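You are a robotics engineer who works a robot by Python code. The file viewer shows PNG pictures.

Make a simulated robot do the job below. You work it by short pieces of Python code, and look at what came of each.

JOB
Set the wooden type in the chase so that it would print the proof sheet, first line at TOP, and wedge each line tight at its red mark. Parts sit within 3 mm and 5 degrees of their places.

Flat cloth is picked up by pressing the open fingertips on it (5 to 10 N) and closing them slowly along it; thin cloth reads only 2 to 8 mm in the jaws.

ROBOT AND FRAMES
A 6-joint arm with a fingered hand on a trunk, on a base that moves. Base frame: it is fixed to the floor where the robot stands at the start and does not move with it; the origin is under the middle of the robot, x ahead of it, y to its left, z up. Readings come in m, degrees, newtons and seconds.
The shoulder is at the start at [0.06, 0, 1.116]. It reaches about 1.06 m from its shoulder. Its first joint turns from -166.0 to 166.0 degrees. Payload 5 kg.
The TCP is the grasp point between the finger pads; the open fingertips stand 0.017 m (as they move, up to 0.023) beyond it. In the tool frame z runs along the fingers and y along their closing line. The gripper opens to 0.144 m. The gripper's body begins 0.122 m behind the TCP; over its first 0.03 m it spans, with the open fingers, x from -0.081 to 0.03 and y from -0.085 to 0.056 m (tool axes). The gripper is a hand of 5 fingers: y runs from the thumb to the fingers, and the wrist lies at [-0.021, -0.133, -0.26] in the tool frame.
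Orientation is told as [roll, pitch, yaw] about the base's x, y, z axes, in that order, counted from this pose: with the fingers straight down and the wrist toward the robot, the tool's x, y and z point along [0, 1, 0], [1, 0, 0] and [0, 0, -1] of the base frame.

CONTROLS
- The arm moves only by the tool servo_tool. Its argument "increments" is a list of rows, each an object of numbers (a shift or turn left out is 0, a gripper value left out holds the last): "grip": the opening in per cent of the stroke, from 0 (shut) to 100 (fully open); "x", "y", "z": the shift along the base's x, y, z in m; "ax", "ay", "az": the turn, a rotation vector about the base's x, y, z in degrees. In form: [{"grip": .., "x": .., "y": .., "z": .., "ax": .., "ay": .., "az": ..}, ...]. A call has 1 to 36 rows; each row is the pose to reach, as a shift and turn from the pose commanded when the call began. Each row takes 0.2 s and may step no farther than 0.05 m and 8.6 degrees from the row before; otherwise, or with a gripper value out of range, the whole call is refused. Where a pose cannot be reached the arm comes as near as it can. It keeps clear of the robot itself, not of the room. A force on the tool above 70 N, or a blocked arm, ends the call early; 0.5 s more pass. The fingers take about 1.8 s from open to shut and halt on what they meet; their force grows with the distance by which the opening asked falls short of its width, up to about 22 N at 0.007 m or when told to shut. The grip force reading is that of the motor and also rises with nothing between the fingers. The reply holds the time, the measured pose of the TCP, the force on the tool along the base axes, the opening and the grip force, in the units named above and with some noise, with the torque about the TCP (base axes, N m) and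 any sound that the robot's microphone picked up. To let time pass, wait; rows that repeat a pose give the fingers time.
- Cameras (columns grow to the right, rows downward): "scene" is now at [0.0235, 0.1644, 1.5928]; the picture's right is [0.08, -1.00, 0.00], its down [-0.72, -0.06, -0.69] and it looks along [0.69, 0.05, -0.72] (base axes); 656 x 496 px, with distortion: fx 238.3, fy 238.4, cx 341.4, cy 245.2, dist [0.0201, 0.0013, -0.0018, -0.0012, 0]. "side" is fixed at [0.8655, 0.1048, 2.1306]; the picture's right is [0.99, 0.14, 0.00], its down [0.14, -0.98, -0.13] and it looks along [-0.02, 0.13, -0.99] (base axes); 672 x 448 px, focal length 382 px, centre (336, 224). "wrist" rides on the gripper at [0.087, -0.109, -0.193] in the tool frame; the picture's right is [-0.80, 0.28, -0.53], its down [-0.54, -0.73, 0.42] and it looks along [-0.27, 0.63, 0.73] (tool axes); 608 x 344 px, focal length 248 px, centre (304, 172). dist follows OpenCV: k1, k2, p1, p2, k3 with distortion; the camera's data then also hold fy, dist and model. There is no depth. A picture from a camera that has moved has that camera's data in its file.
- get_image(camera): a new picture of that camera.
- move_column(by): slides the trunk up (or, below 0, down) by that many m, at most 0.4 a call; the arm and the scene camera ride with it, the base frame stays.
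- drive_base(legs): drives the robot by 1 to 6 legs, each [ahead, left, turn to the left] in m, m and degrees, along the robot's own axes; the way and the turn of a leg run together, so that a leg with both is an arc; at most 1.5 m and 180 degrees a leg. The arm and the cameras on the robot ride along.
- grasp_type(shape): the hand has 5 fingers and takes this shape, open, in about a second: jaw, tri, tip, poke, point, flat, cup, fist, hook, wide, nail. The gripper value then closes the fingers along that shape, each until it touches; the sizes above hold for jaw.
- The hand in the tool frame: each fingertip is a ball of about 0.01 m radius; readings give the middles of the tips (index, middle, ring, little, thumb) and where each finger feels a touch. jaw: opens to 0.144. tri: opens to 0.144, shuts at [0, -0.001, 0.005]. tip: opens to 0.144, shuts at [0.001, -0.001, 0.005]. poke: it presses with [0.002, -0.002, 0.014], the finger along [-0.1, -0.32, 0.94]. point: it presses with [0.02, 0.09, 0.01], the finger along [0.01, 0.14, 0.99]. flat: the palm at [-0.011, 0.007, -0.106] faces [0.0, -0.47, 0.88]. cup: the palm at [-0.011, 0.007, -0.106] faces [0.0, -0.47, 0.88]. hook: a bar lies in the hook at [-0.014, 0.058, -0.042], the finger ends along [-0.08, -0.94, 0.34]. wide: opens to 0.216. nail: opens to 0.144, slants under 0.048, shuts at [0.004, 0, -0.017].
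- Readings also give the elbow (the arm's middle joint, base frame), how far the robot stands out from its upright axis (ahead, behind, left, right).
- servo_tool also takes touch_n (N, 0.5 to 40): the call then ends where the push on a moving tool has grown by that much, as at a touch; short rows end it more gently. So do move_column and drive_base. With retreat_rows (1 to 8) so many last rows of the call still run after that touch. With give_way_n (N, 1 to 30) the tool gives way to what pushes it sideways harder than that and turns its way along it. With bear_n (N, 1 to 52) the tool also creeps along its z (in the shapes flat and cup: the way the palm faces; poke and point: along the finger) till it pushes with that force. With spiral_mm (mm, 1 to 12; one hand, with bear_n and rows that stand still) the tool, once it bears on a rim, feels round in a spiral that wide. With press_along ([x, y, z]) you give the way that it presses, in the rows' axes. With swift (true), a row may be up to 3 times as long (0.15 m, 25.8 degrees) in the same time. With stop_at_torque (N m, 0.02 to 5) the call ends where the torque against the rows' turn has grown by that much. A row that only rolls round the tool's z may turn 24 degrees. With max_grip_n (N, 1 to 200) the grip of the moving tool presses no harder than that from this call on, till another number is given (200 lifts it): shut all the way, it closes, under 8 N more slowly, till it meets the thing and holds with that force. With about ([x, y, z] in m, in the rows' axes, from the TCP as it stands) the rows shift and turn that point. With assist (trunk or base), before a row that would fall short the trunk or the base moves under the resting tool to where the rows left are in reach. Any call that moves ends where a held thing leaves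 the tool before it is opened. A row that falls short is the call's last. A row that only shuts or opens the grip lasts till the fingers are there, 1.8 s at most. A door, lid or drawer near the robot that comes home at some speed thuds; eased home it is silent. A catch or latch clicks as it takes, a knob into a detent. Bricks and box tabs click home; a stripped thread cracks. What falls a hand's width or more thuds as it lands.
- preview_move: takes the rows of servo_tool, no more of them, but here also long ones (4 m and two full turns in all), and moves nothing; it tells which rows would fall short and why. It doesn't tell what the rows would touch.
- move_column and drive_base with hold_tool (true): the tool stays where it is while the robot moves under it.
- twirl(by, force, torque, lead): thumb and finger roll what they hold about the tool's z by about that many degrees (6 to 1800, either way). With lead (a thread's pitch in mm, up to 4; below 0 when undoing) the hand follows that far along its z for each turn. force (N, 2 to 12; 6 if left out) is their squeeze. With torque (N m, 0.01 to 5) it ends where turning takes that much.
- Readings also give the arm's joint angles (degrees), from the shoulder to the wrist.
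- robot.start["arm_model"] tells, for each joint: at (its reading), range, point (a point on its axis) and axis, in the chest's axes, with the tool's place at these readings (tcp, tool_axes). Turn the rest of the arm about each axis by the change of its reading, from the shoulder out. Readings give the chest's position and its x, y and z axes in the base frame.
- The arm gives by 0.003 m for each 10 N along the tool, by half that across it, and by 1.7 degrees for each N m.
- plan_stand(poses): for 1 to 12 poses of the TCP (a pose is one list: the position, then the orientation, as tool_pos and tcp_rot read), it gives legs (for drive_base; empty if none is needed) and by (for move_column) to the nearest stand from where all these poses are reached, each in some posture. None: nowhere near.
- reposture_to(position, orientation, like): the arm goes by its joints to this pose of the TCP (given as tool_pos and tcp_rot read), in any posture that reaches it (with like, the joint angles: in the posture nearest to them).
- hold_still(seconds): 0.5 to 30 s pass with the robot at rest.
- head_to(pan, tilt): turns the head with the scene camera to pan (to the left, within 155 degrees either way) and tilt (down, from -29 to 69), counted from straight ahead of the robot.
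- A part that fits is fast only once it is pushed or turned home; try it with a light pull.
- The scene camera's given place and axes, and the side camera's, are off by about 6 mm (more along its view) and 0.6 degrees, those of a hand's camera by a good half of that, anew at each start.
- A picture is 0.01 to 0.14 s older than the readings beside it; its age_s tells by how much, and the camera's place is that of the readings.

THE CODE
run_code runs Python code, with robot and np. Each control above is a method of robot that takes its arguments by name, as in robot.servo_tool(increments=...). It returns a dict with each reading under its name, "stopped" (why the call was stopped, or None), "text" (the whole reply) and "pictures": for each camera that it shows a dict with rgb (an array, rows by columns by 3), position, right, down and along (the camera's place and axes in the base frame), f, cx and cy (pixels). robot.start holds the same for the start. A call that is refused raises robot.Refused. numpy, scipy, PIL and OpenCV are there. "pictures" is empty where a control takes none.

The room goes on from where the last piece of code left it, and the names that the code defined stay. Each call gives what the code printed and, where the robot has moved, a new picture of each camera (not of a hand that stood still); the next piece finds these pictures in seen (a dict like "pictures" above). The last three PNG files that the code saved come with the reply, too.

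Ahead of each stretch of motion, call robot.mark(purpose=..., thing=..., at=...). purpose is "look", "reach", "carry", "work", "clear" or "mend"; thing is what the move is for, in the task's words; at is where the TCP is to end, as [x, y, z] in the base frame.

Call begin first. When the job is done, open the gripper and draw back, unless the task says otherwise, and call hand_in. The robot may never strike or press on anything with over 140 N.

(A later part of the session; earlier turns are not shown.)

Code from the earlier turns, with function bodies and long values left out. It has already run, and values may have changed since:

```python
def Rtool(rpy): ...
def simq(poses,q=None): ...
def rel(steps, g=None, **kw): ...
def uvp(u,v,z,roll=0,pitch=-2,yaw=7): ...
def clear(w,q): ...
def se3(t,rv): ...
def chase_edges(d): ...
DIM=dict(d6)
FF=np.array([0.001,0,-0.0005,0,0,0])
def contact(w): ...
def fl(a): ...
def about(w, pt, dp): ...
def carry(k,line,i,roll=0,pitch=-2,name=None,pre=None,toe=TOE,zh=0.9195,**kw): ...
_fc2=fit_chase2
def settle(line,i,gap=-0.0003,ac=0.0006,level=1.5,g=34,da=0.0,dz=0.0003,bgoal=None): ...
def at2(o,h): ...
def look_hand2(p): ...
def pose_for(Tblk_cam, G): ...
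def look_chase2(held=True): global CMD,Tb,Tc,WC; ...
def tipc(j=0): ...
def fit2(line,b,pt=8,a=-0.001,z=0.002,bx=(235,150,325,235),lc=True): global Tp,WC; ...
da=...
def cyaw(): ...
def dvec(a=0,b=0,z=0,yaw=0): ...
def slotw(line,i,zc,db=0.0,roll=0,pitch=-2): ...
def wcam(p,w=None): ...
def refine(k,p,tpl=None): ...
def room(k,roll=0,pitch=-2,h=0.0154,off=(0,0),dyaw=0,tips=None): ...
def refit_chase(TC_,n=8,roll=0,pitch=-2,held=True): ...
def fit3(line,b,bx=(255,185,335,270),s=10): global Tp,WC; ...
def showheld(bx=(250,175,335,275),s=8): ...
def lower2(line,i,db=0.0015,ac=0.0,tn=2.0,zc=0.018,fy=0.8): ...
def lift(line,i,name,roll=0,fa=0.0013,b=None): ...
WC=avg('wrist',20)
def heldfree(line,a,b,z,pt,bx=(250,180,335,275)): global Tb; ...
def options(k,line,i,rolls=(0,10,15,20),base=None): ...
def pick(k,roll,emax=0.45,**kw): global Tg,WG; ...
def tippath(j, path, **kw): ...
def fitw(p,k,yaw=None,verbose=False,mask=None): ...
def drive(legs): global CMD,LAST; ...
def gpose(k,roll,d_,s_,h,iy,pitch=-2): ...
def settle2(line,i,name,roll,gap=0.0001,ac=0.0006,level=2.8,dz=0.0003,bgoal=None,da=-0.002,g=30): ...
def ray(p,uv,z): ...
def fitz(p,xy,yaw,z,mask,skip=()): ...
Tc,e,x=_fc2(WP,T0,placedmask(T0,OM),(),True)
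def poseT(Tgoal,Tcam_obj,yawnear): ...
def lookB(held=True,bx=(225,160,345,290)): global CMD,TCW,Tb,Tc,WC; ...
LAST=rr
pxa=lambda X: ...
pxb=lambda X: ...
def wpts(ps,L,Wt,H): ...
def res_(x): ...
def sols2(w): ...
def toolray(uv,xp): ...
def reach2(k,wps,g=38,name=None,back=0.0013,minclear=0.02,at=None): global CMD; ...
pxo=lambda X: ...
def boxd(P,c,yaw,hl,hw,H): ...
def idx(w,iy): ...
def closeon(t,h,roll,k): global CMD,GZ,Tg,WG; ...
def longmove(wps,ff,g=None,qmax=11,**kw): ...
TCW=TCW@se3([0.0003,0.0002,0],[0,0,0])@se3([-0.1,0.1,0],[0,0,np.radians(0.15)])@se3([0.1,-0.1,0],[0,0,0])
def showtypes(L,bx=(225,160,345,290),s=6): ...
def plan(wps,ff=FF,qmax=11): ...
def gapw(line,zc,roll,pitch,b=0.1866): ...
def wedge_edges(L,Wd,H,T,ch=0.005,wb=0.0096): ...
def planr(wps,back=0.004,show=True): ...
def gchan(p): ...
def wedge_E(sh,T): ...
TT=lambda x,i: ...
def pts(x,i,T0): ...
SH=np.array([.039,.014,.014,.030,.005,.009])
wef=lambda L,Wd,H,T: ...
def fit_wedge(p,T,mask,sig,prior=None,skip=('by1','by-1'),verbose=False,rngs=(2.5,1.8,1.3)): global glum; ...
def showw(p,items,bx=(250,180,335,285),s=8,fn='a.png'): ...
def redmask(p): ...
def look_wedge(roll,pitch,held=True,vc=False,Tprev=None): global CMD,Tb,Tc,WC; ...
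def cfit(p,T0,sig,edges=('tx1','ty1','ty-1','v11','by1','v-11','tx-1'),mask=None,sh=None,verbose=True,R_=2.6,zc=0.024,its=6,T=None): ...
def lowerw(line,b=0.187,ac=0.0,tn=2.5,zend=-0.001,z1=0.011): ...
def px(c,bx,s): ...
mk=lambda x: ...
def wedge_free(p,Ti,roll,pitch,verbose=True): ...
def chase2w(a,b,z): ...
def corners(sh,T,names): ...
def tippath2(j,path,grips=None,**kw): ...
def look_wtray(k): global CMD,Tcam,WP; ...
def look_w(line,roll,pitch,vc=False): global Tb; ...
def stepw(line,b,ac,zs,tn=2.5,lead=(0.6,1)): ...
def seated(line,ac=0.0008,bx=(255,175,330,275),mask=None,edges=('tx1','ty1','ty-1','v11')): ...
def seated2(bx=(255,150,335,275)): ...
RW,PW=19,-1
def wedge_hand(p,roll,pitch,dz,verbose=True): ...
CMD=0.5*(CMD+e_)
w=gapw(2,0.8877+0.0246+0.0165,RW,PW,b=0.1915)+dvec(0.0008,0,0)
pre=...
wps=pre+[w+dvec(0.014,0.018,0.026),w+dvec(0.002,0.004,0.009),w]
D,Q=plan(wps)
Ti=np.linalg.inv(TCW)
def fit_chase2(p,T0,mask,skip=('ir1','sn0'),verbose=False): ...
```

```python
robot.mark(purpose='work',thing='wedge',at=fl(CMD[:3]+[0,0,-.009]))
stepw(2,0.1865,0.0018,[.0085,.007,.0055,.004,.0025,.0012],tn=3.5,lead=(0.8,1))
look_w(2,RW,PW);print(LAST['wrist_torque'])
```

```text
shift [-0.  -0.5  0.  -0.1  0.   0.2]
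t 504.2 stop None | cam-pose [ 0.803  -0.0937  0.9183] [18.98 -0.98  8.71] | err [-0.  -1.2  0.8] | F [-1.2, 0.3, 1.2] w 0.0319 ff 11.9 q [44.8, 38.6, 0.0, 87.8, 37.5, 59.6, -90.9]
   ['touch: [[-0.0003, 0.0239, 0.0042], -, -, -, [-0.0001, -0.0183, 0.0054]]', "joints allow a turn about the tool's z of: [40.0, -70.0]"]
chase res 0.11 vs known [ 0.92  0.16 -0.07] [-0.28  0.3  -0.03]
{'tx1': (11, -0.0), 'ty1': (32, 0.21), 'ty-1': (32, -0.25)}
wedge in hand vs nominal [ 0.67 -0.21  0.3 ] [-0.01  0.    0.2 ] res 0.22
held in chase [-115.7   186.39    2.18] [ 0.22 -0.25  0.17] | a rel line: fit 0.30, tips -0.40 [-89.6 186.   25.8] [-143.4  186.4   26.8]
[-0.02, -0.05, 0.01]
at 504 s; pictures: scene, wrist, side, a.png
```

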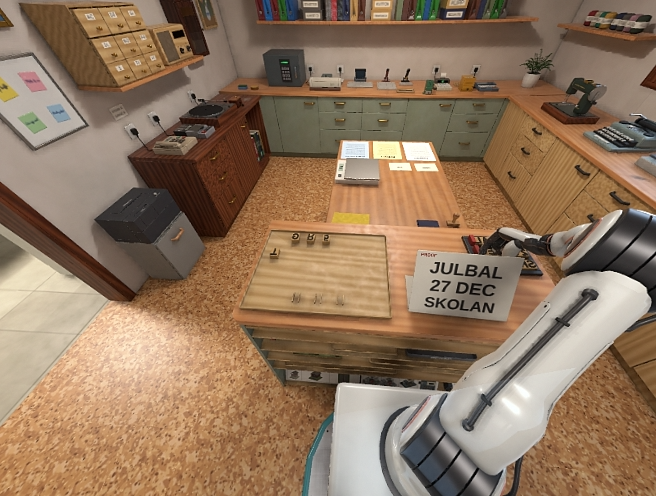

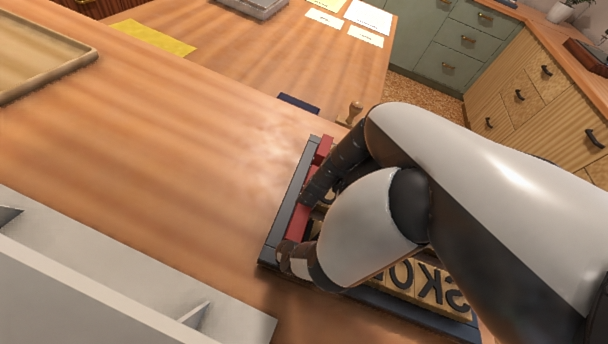

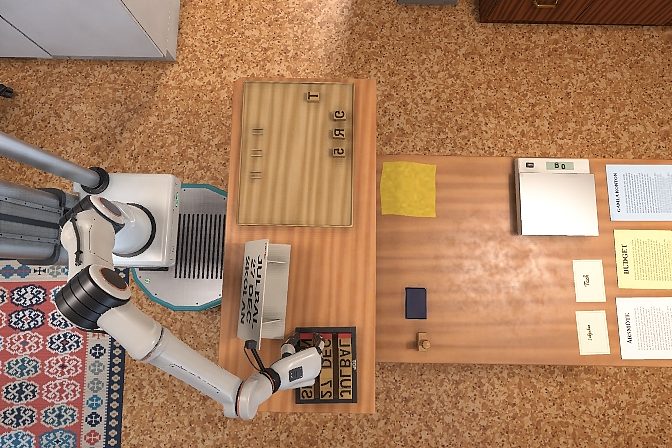

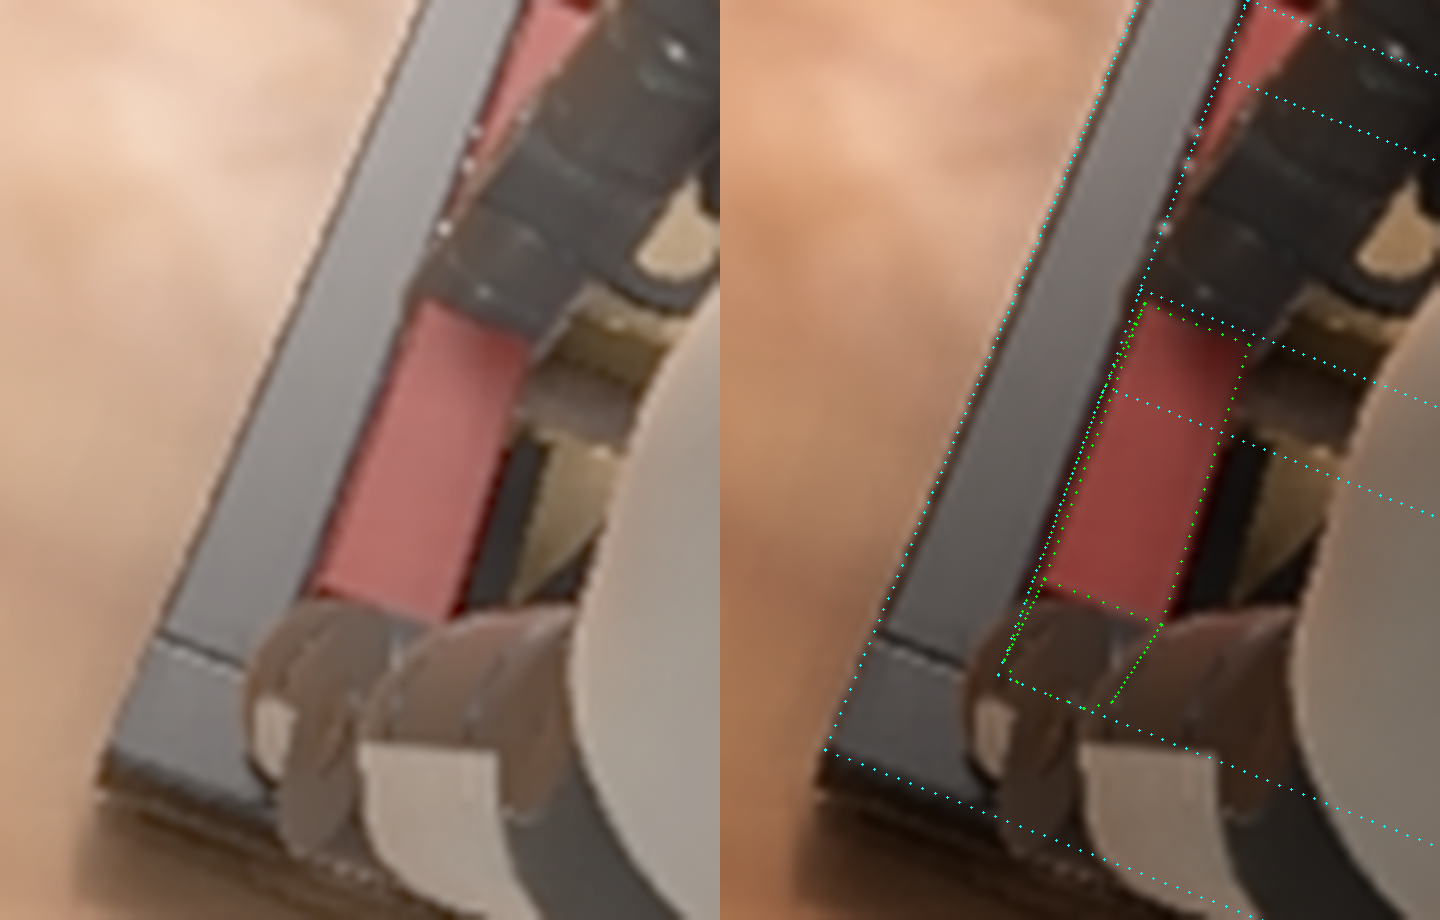

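```python
rel([dvec(-.0012,0,.0003),dvec(-.0012,0,.0003)],[29,29])
look_wedge(RW,PW,held=False);print(tipc(0),tipc(4))
def seated3(bx=(240,130,345,290),s=7):
    Ts=[Tc@se3([0.0003-0.058*l,0.1864,0.0],[0,0,0]) for l in (0,1,2)]
    showw(WC,[(T,wedge_E(SH,T),(0,255,0)) for T in Ts]+[(Tc,chase_edges(DIM),(0,255,255))],bx,s)
seated3()
t4=tipc(4)
path=[(t4[0],t4[1]+.3,t4[2]+7,-0.3),(t4[0]+2,187.5,44,-1.3),(-135,188,51,-2.6),(-118,188.5,52,-3.5),(-112.5,188.5,49.5,-3.5)]
t0=tipc(4);pw_=CMD[:3]+Rtool(CMD[3:])@np.array(LAST['fingertips'][4])
D=np.array([about(CMD,pw_,p_[3])+dvec(*((np.array(p_[:3])-t0)/1e3)) for p_ in path+[(-112.5,188.5,40,-3.5)]])
Q,E=simq([(w_[:3],Rtool(w_[3:])) for w_ in D]);print([clear(w_,q) for w_,q in zip(D,Q)])
```

```text
t 505.1 stop None | cam-pose [ 0.8009 -0.0935  0.9177] [18.93 -0.88  8.71] | err [-1.1  0.4 -0.8] | F [-1.4, -0.5, 0.7] w 0.0374 ff 0.0 q [44.9, 38.5, 0.0, 88.0, 37.5, 59.6, -90.9]
   ['touch: [[-0.0011, 0.0359, 0.003], -, -, -, -]', "joints allow a turn about the tool's z of: [40.0, -70.0]"]
chase res 0.10 vs known [ 0.35  0.18 -0.05] [-0.3   0.31  0.05]
[-90.2412 185.9044  25.7685] [-149.4361  186.1282   24.9144]
[(np.float64(0.03679521631132245), 'arm4'), (np.float64(0.03724688032825878), 'thumb'), (np.float64(0.04351912973027344), 'thumb'), (np.float64(0.048384819691633364), 'arm4'), (np.float64(0.04904384599118413), 'arm4'), (np.float64(0.04449069526437301), 'cam')]
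at 505 s; pictures: scene, wrist, side, a.png
```

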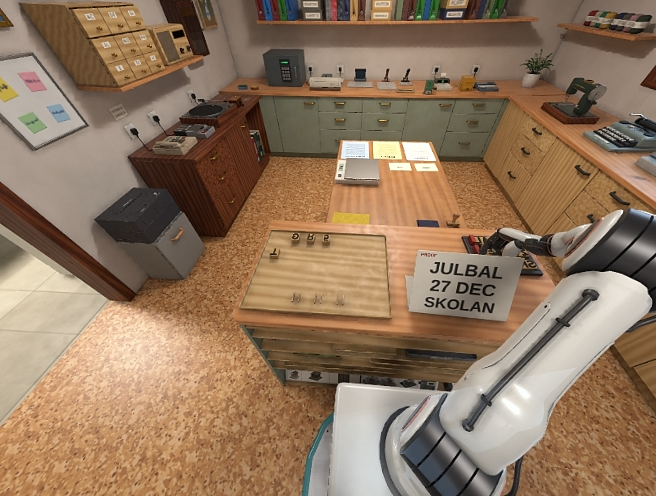

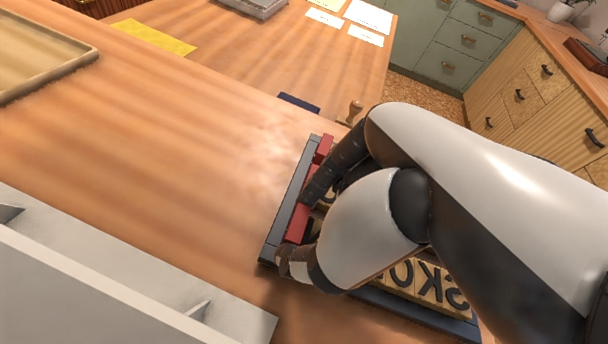

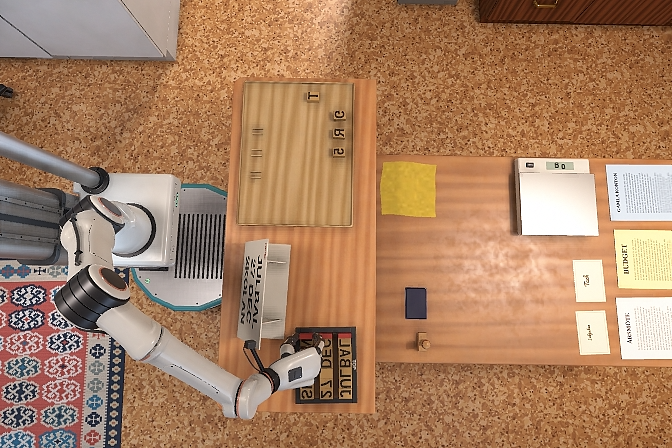

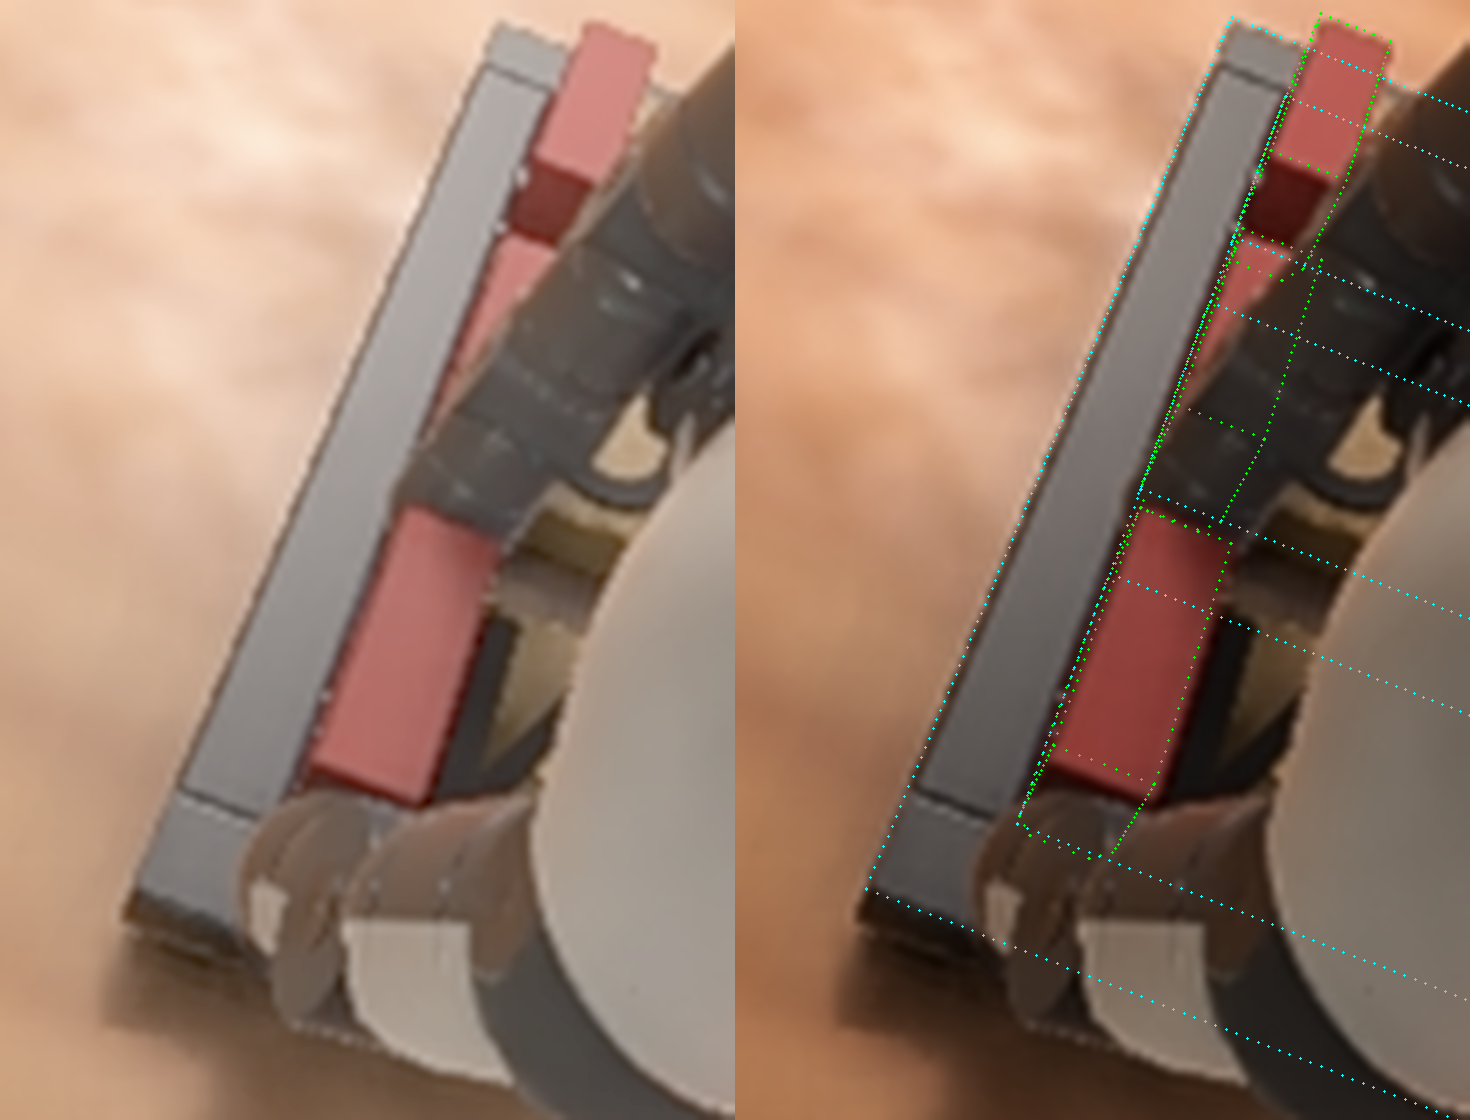

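```python
tippath2(4,path,None)
look_wedge(RW,PW,held=False);print(tipc(0),tipc(4));seated3((225,150,330,310))
```

```text
ik 0.0001 (np.float64(0.03679521631132245), 'arm4')
t 506.6 stop None | cam-pose [ 0.8372 -0.0843  0.9446] [19.2  -4.09  9.06] | err [0.2 1.9 0.3] | F [-1.1, -0.5, -0.5] w 0.0409 ff 0.0 q [43.2, 39.4, 0.0, 83.5, 39.1, 61.0, -90.0]
   ["joints allow a turn about the tool's z of: [40.0, -60.0]"]
chase res 0.25 vs known [-0.61  1.33  0.73] [-0.34  0.15 -0.31]
[-48.4924 189.4128  53.606 ] [-111.6361  188.1644   49.2911]
at 507 s; pictures: scene, wrist, side, a.png
```

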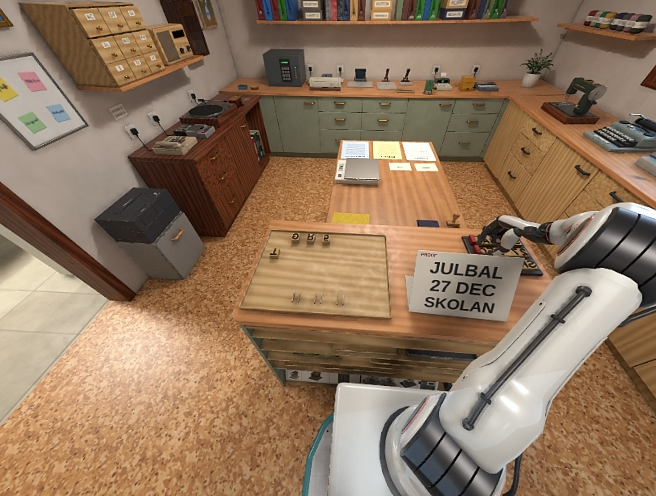

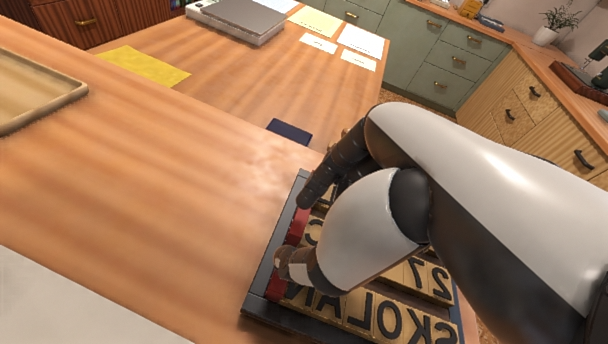

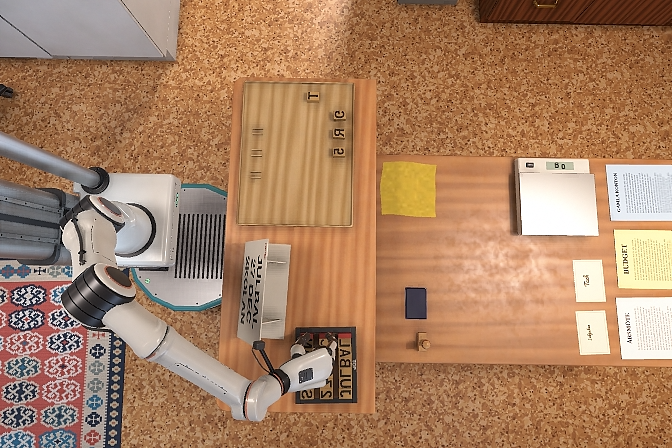

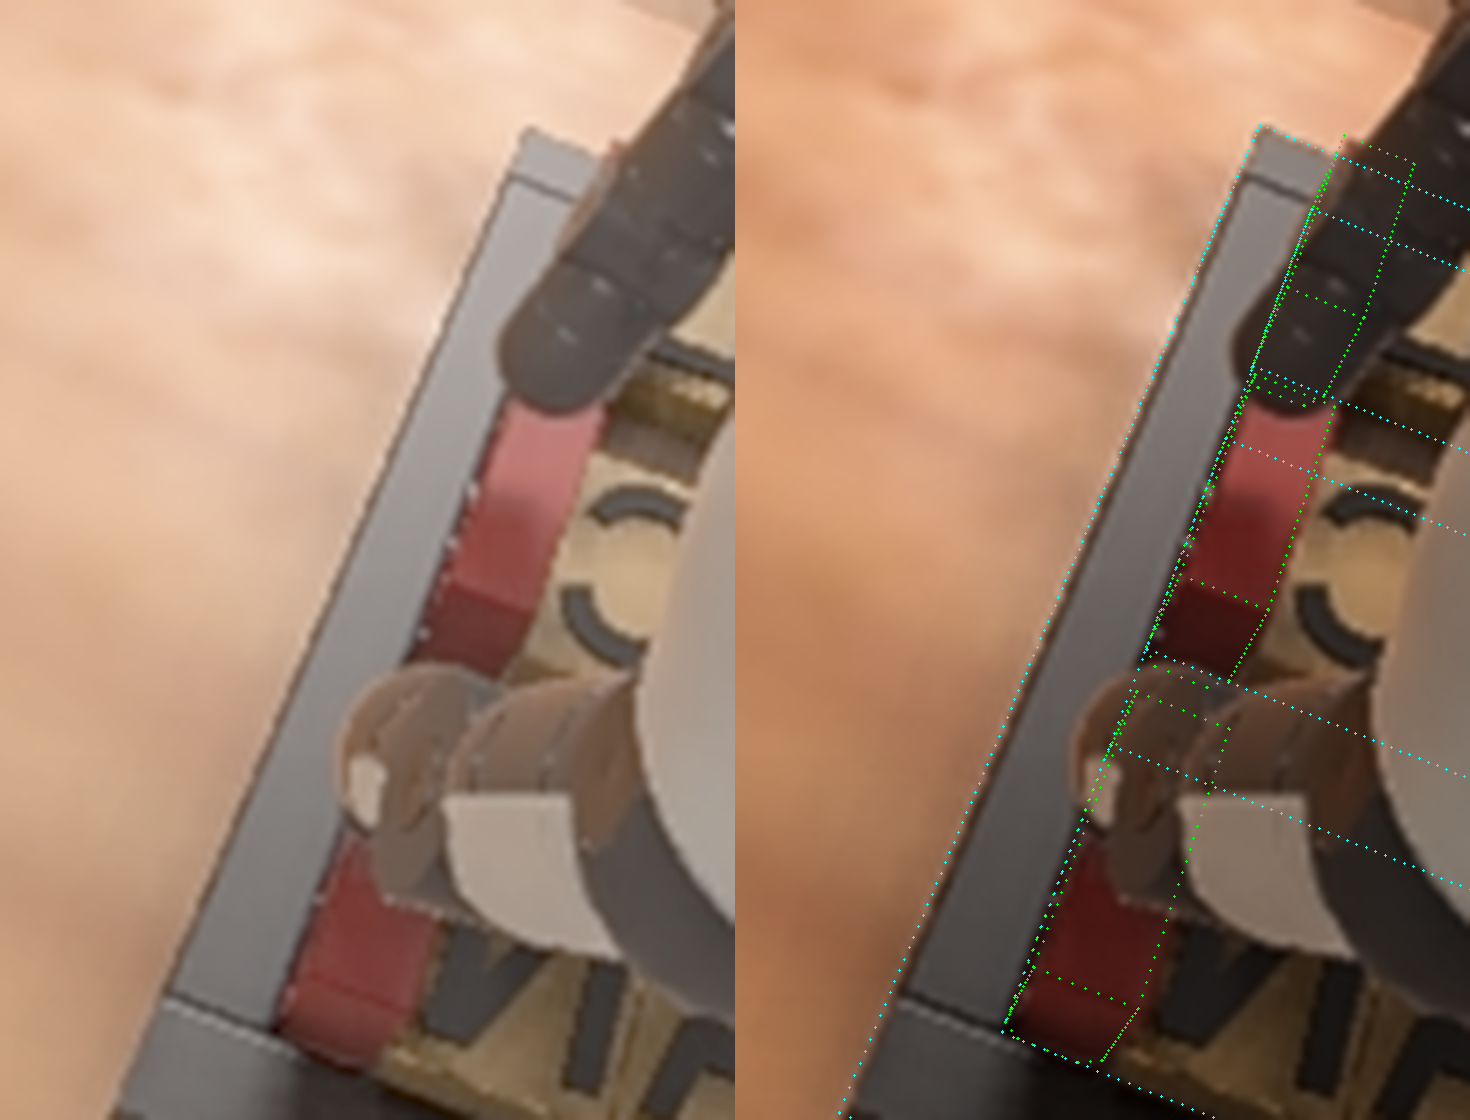

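```python
rel([dvec(-.0008,0,-z) for z in(.003,.006,.009,.012,.015,.0175,.020,.022,.022)],None,touch_n=24)
print(LAST['wrist_torque'],LAST['fingertips'][4])
C1=CMD.copy();st=LAST['stopped']
look_wedge(RW,PW,held=False);print(tipc(0),tipc(4));seated3((225,150,330,310))
```

```text
t 508.9 stop stopped in row 9: the force on the tool changed by as much as was asked; the commanded pose now lies on the row's line, as far along as the tool got | cam-pose [ 0.8386 -0.0876  0.9372] [19.01 -3.21  8.78] | err [ 1.6 -2.7 14.3] | F [-0.8, 0.3, 5.1] w 0.0408 ff 0.1 q [43.1, 40.3, 0.0, 82.8, 38.1, 60.5, -88.8]
   ['touch: [-, -, -, -, [-0.0104, -0.0356, 0.017]]', "joints allow a turn about the tool's z of: [40.0, -60.0]", 'heard: snap', "stopped in row 9: the force on the tool changed by as much as was asked; the commanded pose now lies on the row's line, as far along as the tool got"]
[-0.07, 0.23, 0.0] [-0.0014, -0.0329, 0.0054]
chase res 0.32 vs known [0.1  1.55 0.41] [-0.3   0.17 -0.36]
[-49.137  186.2571  45.8013] [-112.993   184.4511   41.6632]
at 509 s; pictures: scene, wrist, side, a.png
```

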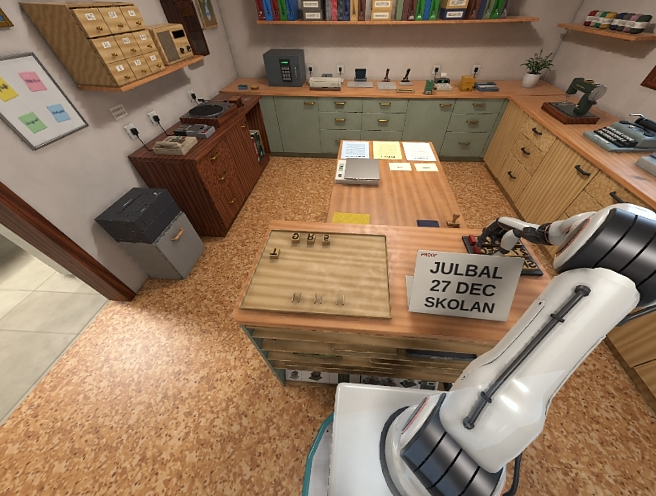

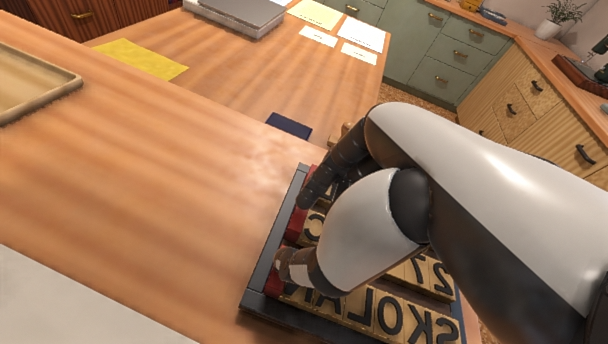

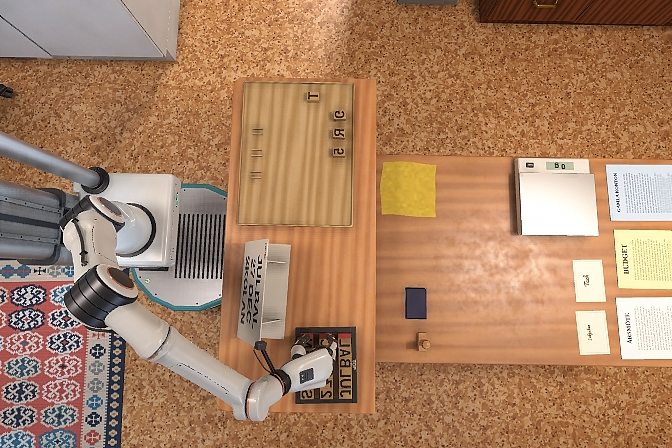

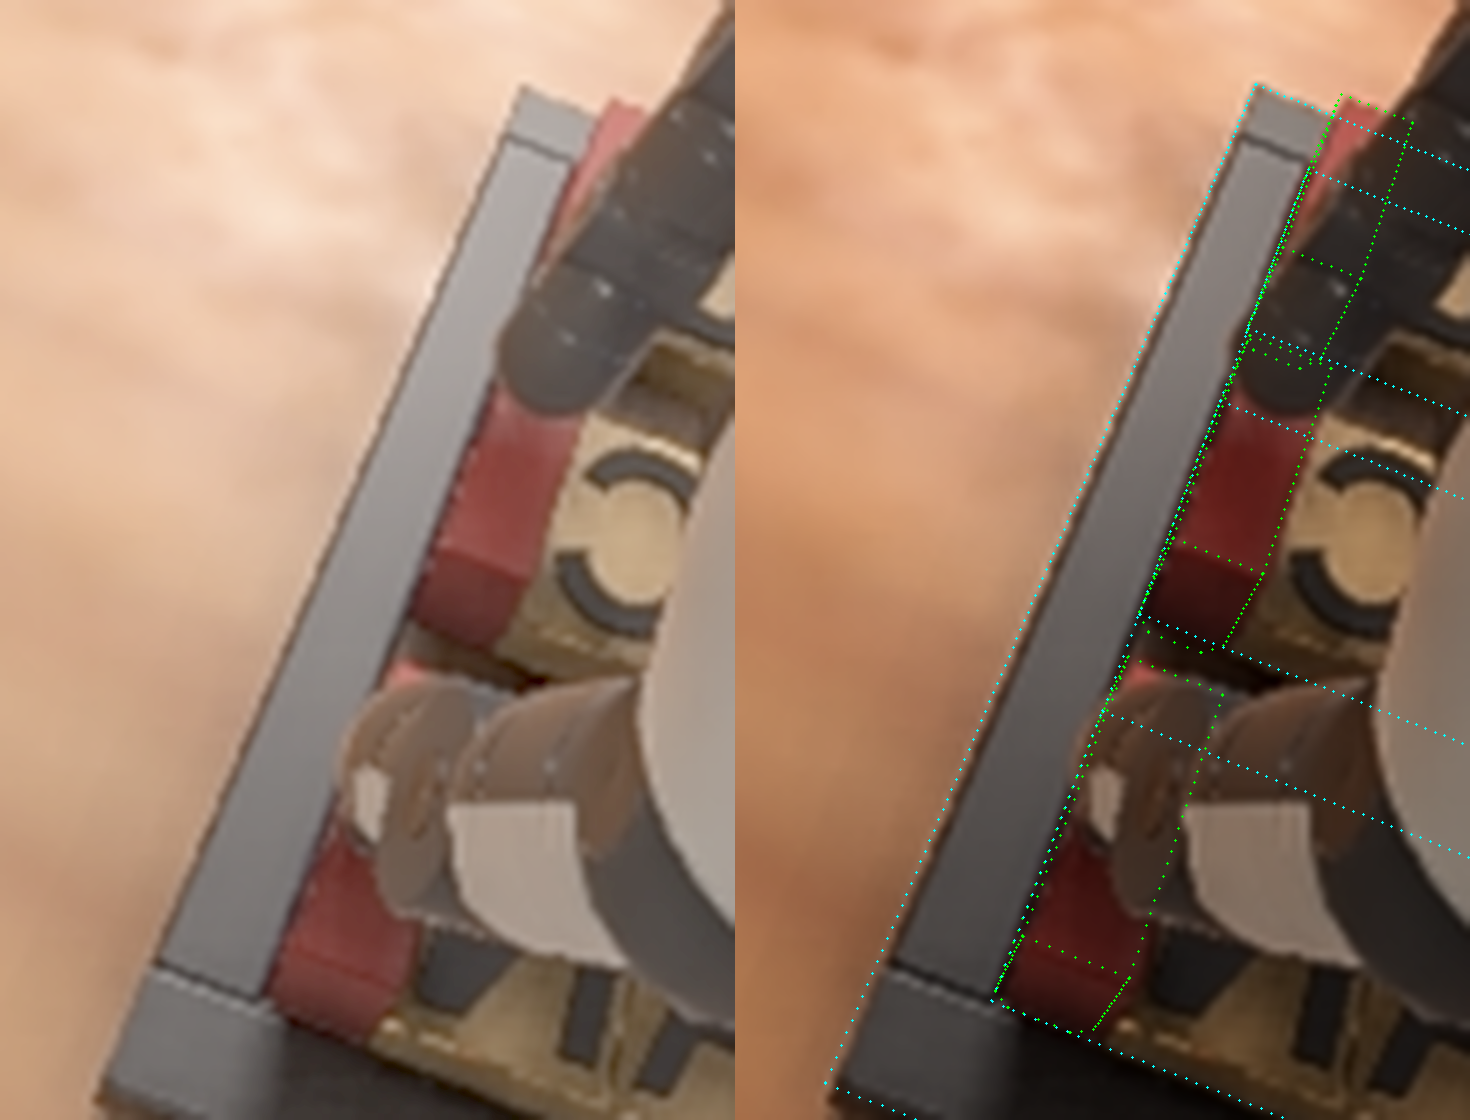

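```python
WEDGED=[0,1,2]
tippath2(0,[(-49.5,186.8,53,0),(-60,187,55,0.4),(-78,187,52,1),(-86.5,187,46,1.3),(-87,187,42,1.3)],None)
look_wedge(RW,PW,held=False);print(tipc(0),tipc(4));seated3()
```

```text
ik 0.0001 (np.float64(0.03623382684617356), 'thumb')
t 510.4 stop None | cam-pose [ 0.8014 -0.0945  0.9309] [18.92 -2.64  8.62] | err [ 0.5 -1.9 -3.3] | F [0.6, -1.0, -0.1] w 0.0404 ff 0.1 q [45.4, 37.0, 0.0, 89.1, 39.0, 60.2, -92.8]
   ["joints allow a turn about the tool's z of: [40.0, -70.0]"]
chase res 0.10 vs known [ 1.07 -0.58 -0.14] [-0.27  0.3  -0.02]
[-87.5061 186.7958  39.8518] [-150.6035  186.4604   36.2271]
at 510 s; pictures: scene, wrist, side, a.png
```

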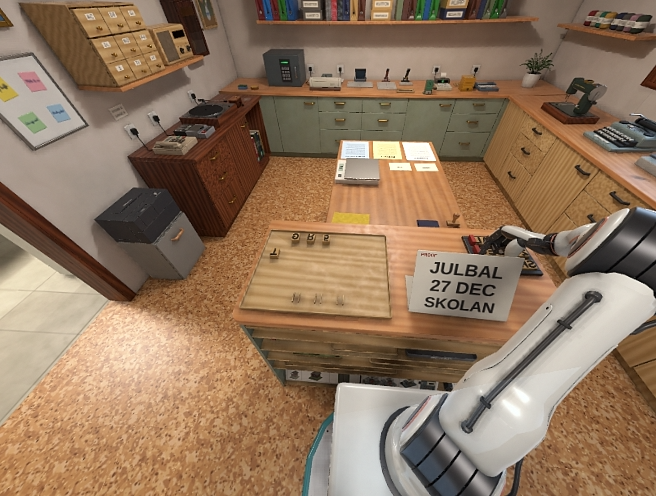

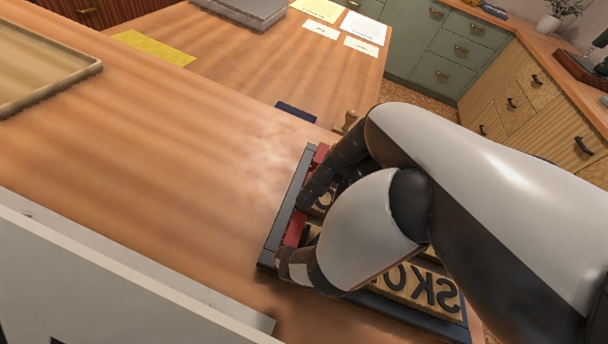

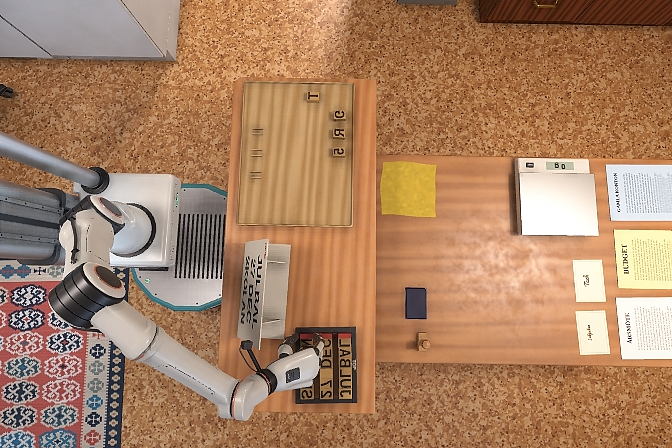

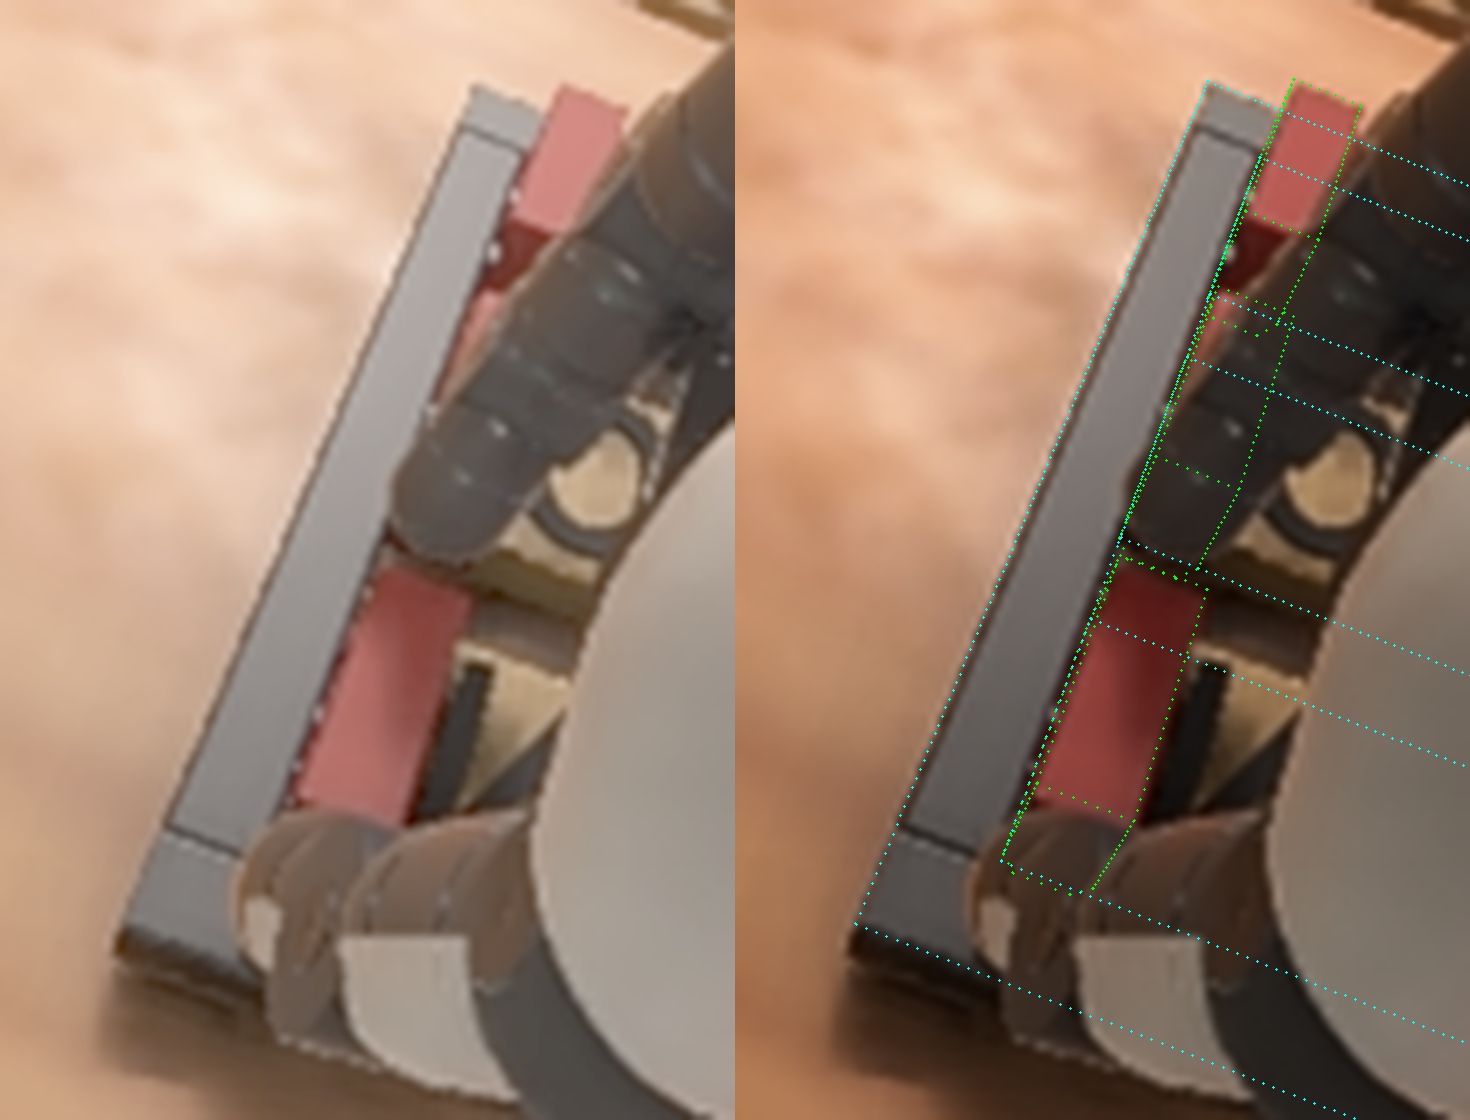

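```python
tippath2(0,[(-87.8,186.8,35,0.3),(-88.3,186.8,30.5,0.6),(-88.6,186.8,27.5,0.6),(-88.6,186.8,26,0.6)],None,touch_n=2.5)
look_wedge(RW,PW,held=False);t0,t4=tipc(0),tipc(4);print(t0,t4)
assert 23.5<t0[2]<28.5
da=float(np.clip(-116.3-(t0[0]+t4[0])/2,0,3))/1e3;print('shift',da)
rel([dvec(da*.5,0,0),dvec(da,0,0),dvec(da,0,0),dvec(da,0,0)],[0,0,0,0],max_grip_n=9)
print(LAST['wrist_torque'])
look_wedge(RW,PW,held=False);print(tipc(0),tipc(4));seated3()
```

```text
ik 0.0000 (np.float64(0.03007160195931268), 'cam')
t 511.8 stop stopped in row 4: the force on the tool changed by as much as was asked; the commanded pose now lies on the row's line, as far along as the tool got | cam-pose [ 0.8011 -0.0928  0.9206] [19.2  -2.05  8.65] | err [0.5 1.9 3.1] | F [-0.1, 0.7, 0.9] w 0.0397 ff 0.1 q [45.3, 37.9, 0.0, 89.0, 39.2, 59.6, -92.8]
   ['touch: [[-0.0015, 0.0317, 0.0067], -, -, -, -]', "joints allow a turn about the tool's z of: [40.0, -70.0]", "stopped in row 4: the force on the tool changed by as much as was asked; the commanded pose now lies on the row's line, as far along as the tool got"]
chase res 0.07 vs known [ 0.38  0.84 -0.23] [-0.25  0.29 -0.  ]
[-87.6746 187.3836  29.3902] [-150.8064  187.0062   26.4312]
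Traceback (most recent call last):
  File "code257", line 3, in <module>
    assert 23.5<t0[2]<28.5
           ^^^^^^^^^^^^^^^
AssertionError
at 512 s; pictures: scene, wrist, side
```

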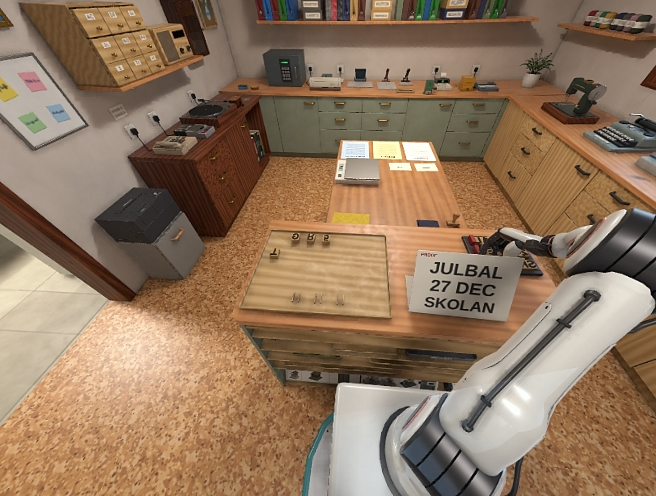

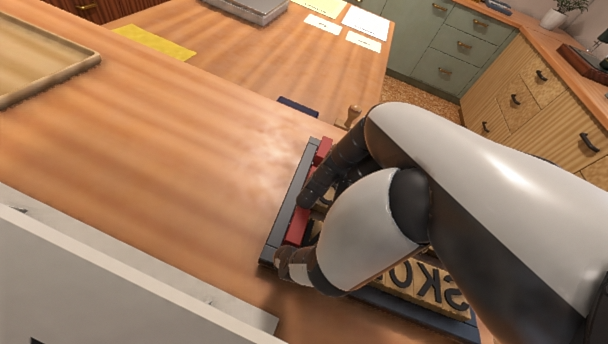

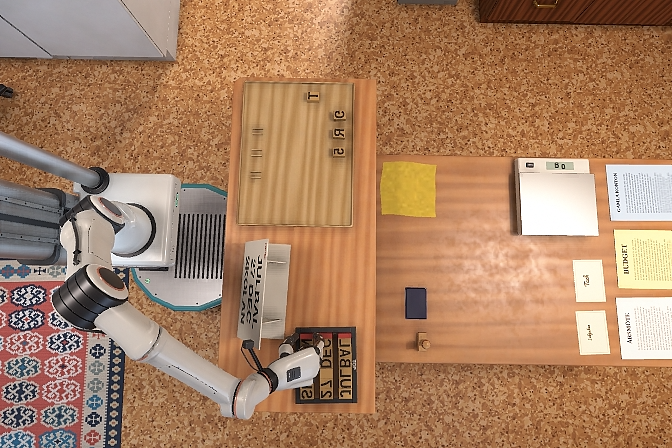

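```python
rel([dvec(.0004,-.0003,0),dvec(.001,-.0005,-.0005),dvec(.0018,-.0005,-.0012),dvec(.0022,-.0005,-.0016),dvec(.0022,-.0005,-.0016),dvec(.0022,-.0005,-.0016)],[0]*6,max_grip_n=10)
print(LAST['wrist_torque'])
look_wedge(RW,PW,held=False);print(tipc(0),tipc(4));seated3()
```

```text
t 513.7 stop None | cam-pose [ 0.8009 -0.0934  0.9209] [18.96 -2.03  8.65] | err [-1.9 -0.4  1.8] | F [-1.3, 0.7, 2.4] w 0.0333 ff 9.5 q [45.2, 38.1, 0.0, 88.8, 39.1, 59.6, -92.6]
   ['mean force: [-1.0, 0.33, 2.18]', 'touch: [[0.0005, 0.0221, 0.0063], -, -, -, [-0.0002, -0.0181, 0.0054]]', "joints allow a turn about the tool's z of: [40.0, -70.0]"]
[0.0, 0.02, 0.01]
chase res 0.08 vs known [ 0.11  0.44 -0.09] [-0.28  0.3   0.01]
[-89.8414 186.3571  28.84  ] [-143.8465  186.2762   27.8514]
at 514 s; pictures: scene, wrist, side, a.png
```

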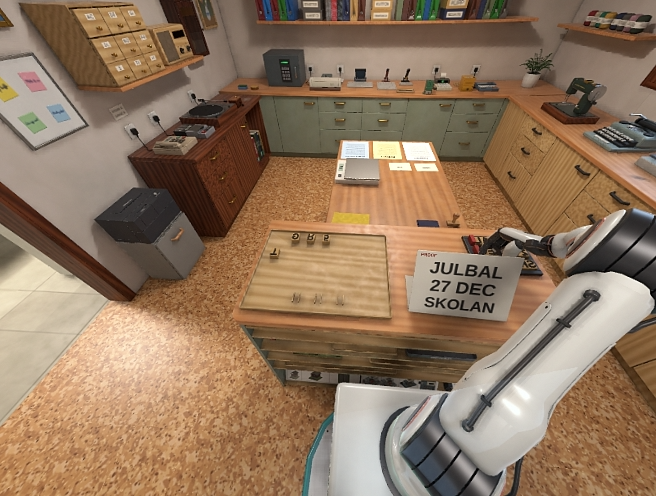

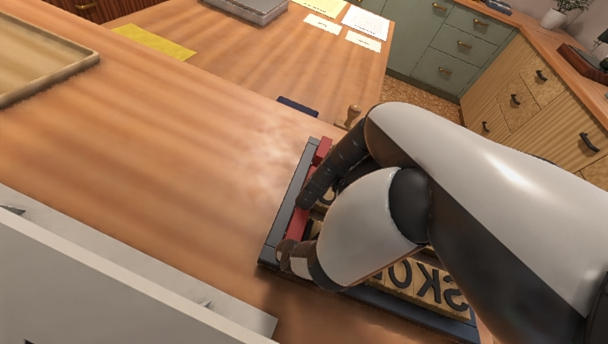

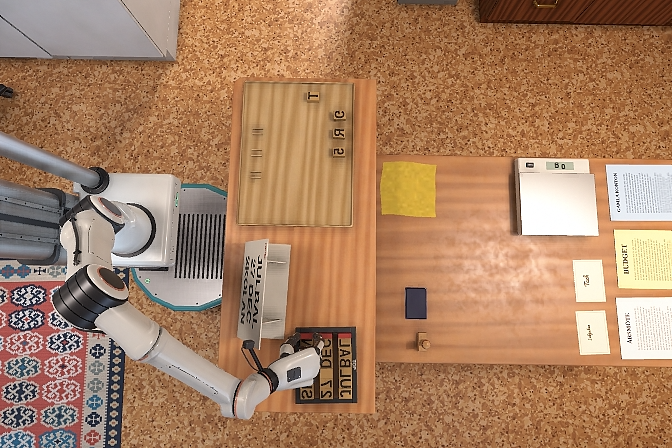

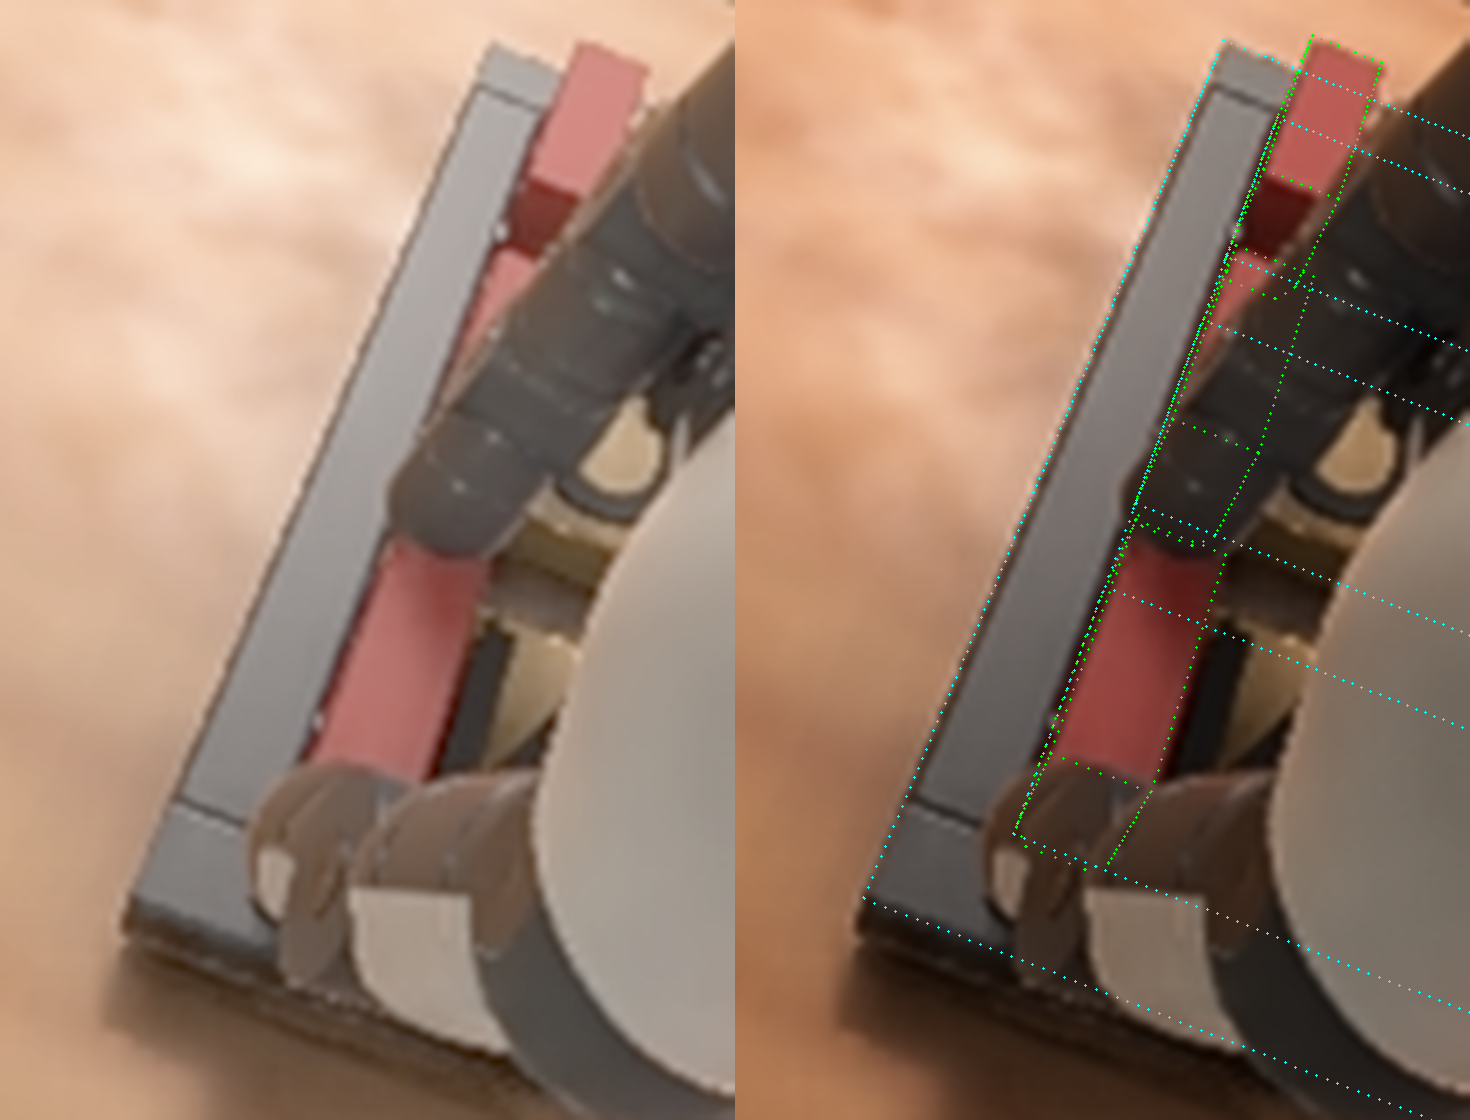

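```python
rel([dvec(-.0005,0,z) for z in(.001,.002,.003,.004,.005,.0055,.0055)],None,touch_n=4.5)
print(LAST['wrist_torque'])
look_wedge(RW,PW,held=False);print(tipc(0),tipc(4));seated3()
```

```text
t 515.4 stop stopped in row 6: the force on the tool changed by as much as was asked; the commanded pose now lies on the row's line, as far along as the tool got | cam-pose [ 0.8005 -0.0931  0.9215] [18.97 -2.04  8.61] | err [ 0.1  0.7 -4.6] | F [0.2, 0.6, 0.8] w 0.0327 ff 10.2 q [45.3, 37.9, 0.0, 89.0, 39.1, 59.6, -92.6]
   ['touch: [[0.0005, 0.0218, 0.0065], -, -, -, [-0.0006, -0.0176, 0.0044]]', "joints allow a turn about the tool's z of: [40.0, -70.0]", "stopped in row 6: the force on the tool changed by as much as was asked; the commanded pose now lies on the row's line, as far along as the tool got"]
[0.0, 0.01, -0.06]
chase res 0.08 vs known [ 0.14  0.46 -0.2 ] [-0.26  0.3  -0.01]
[-88.6702 187.3076  28.4026] [-144.2213  186.5567   28.4742]
at 515 s; pictures: scene, wrist, side, a.png
```

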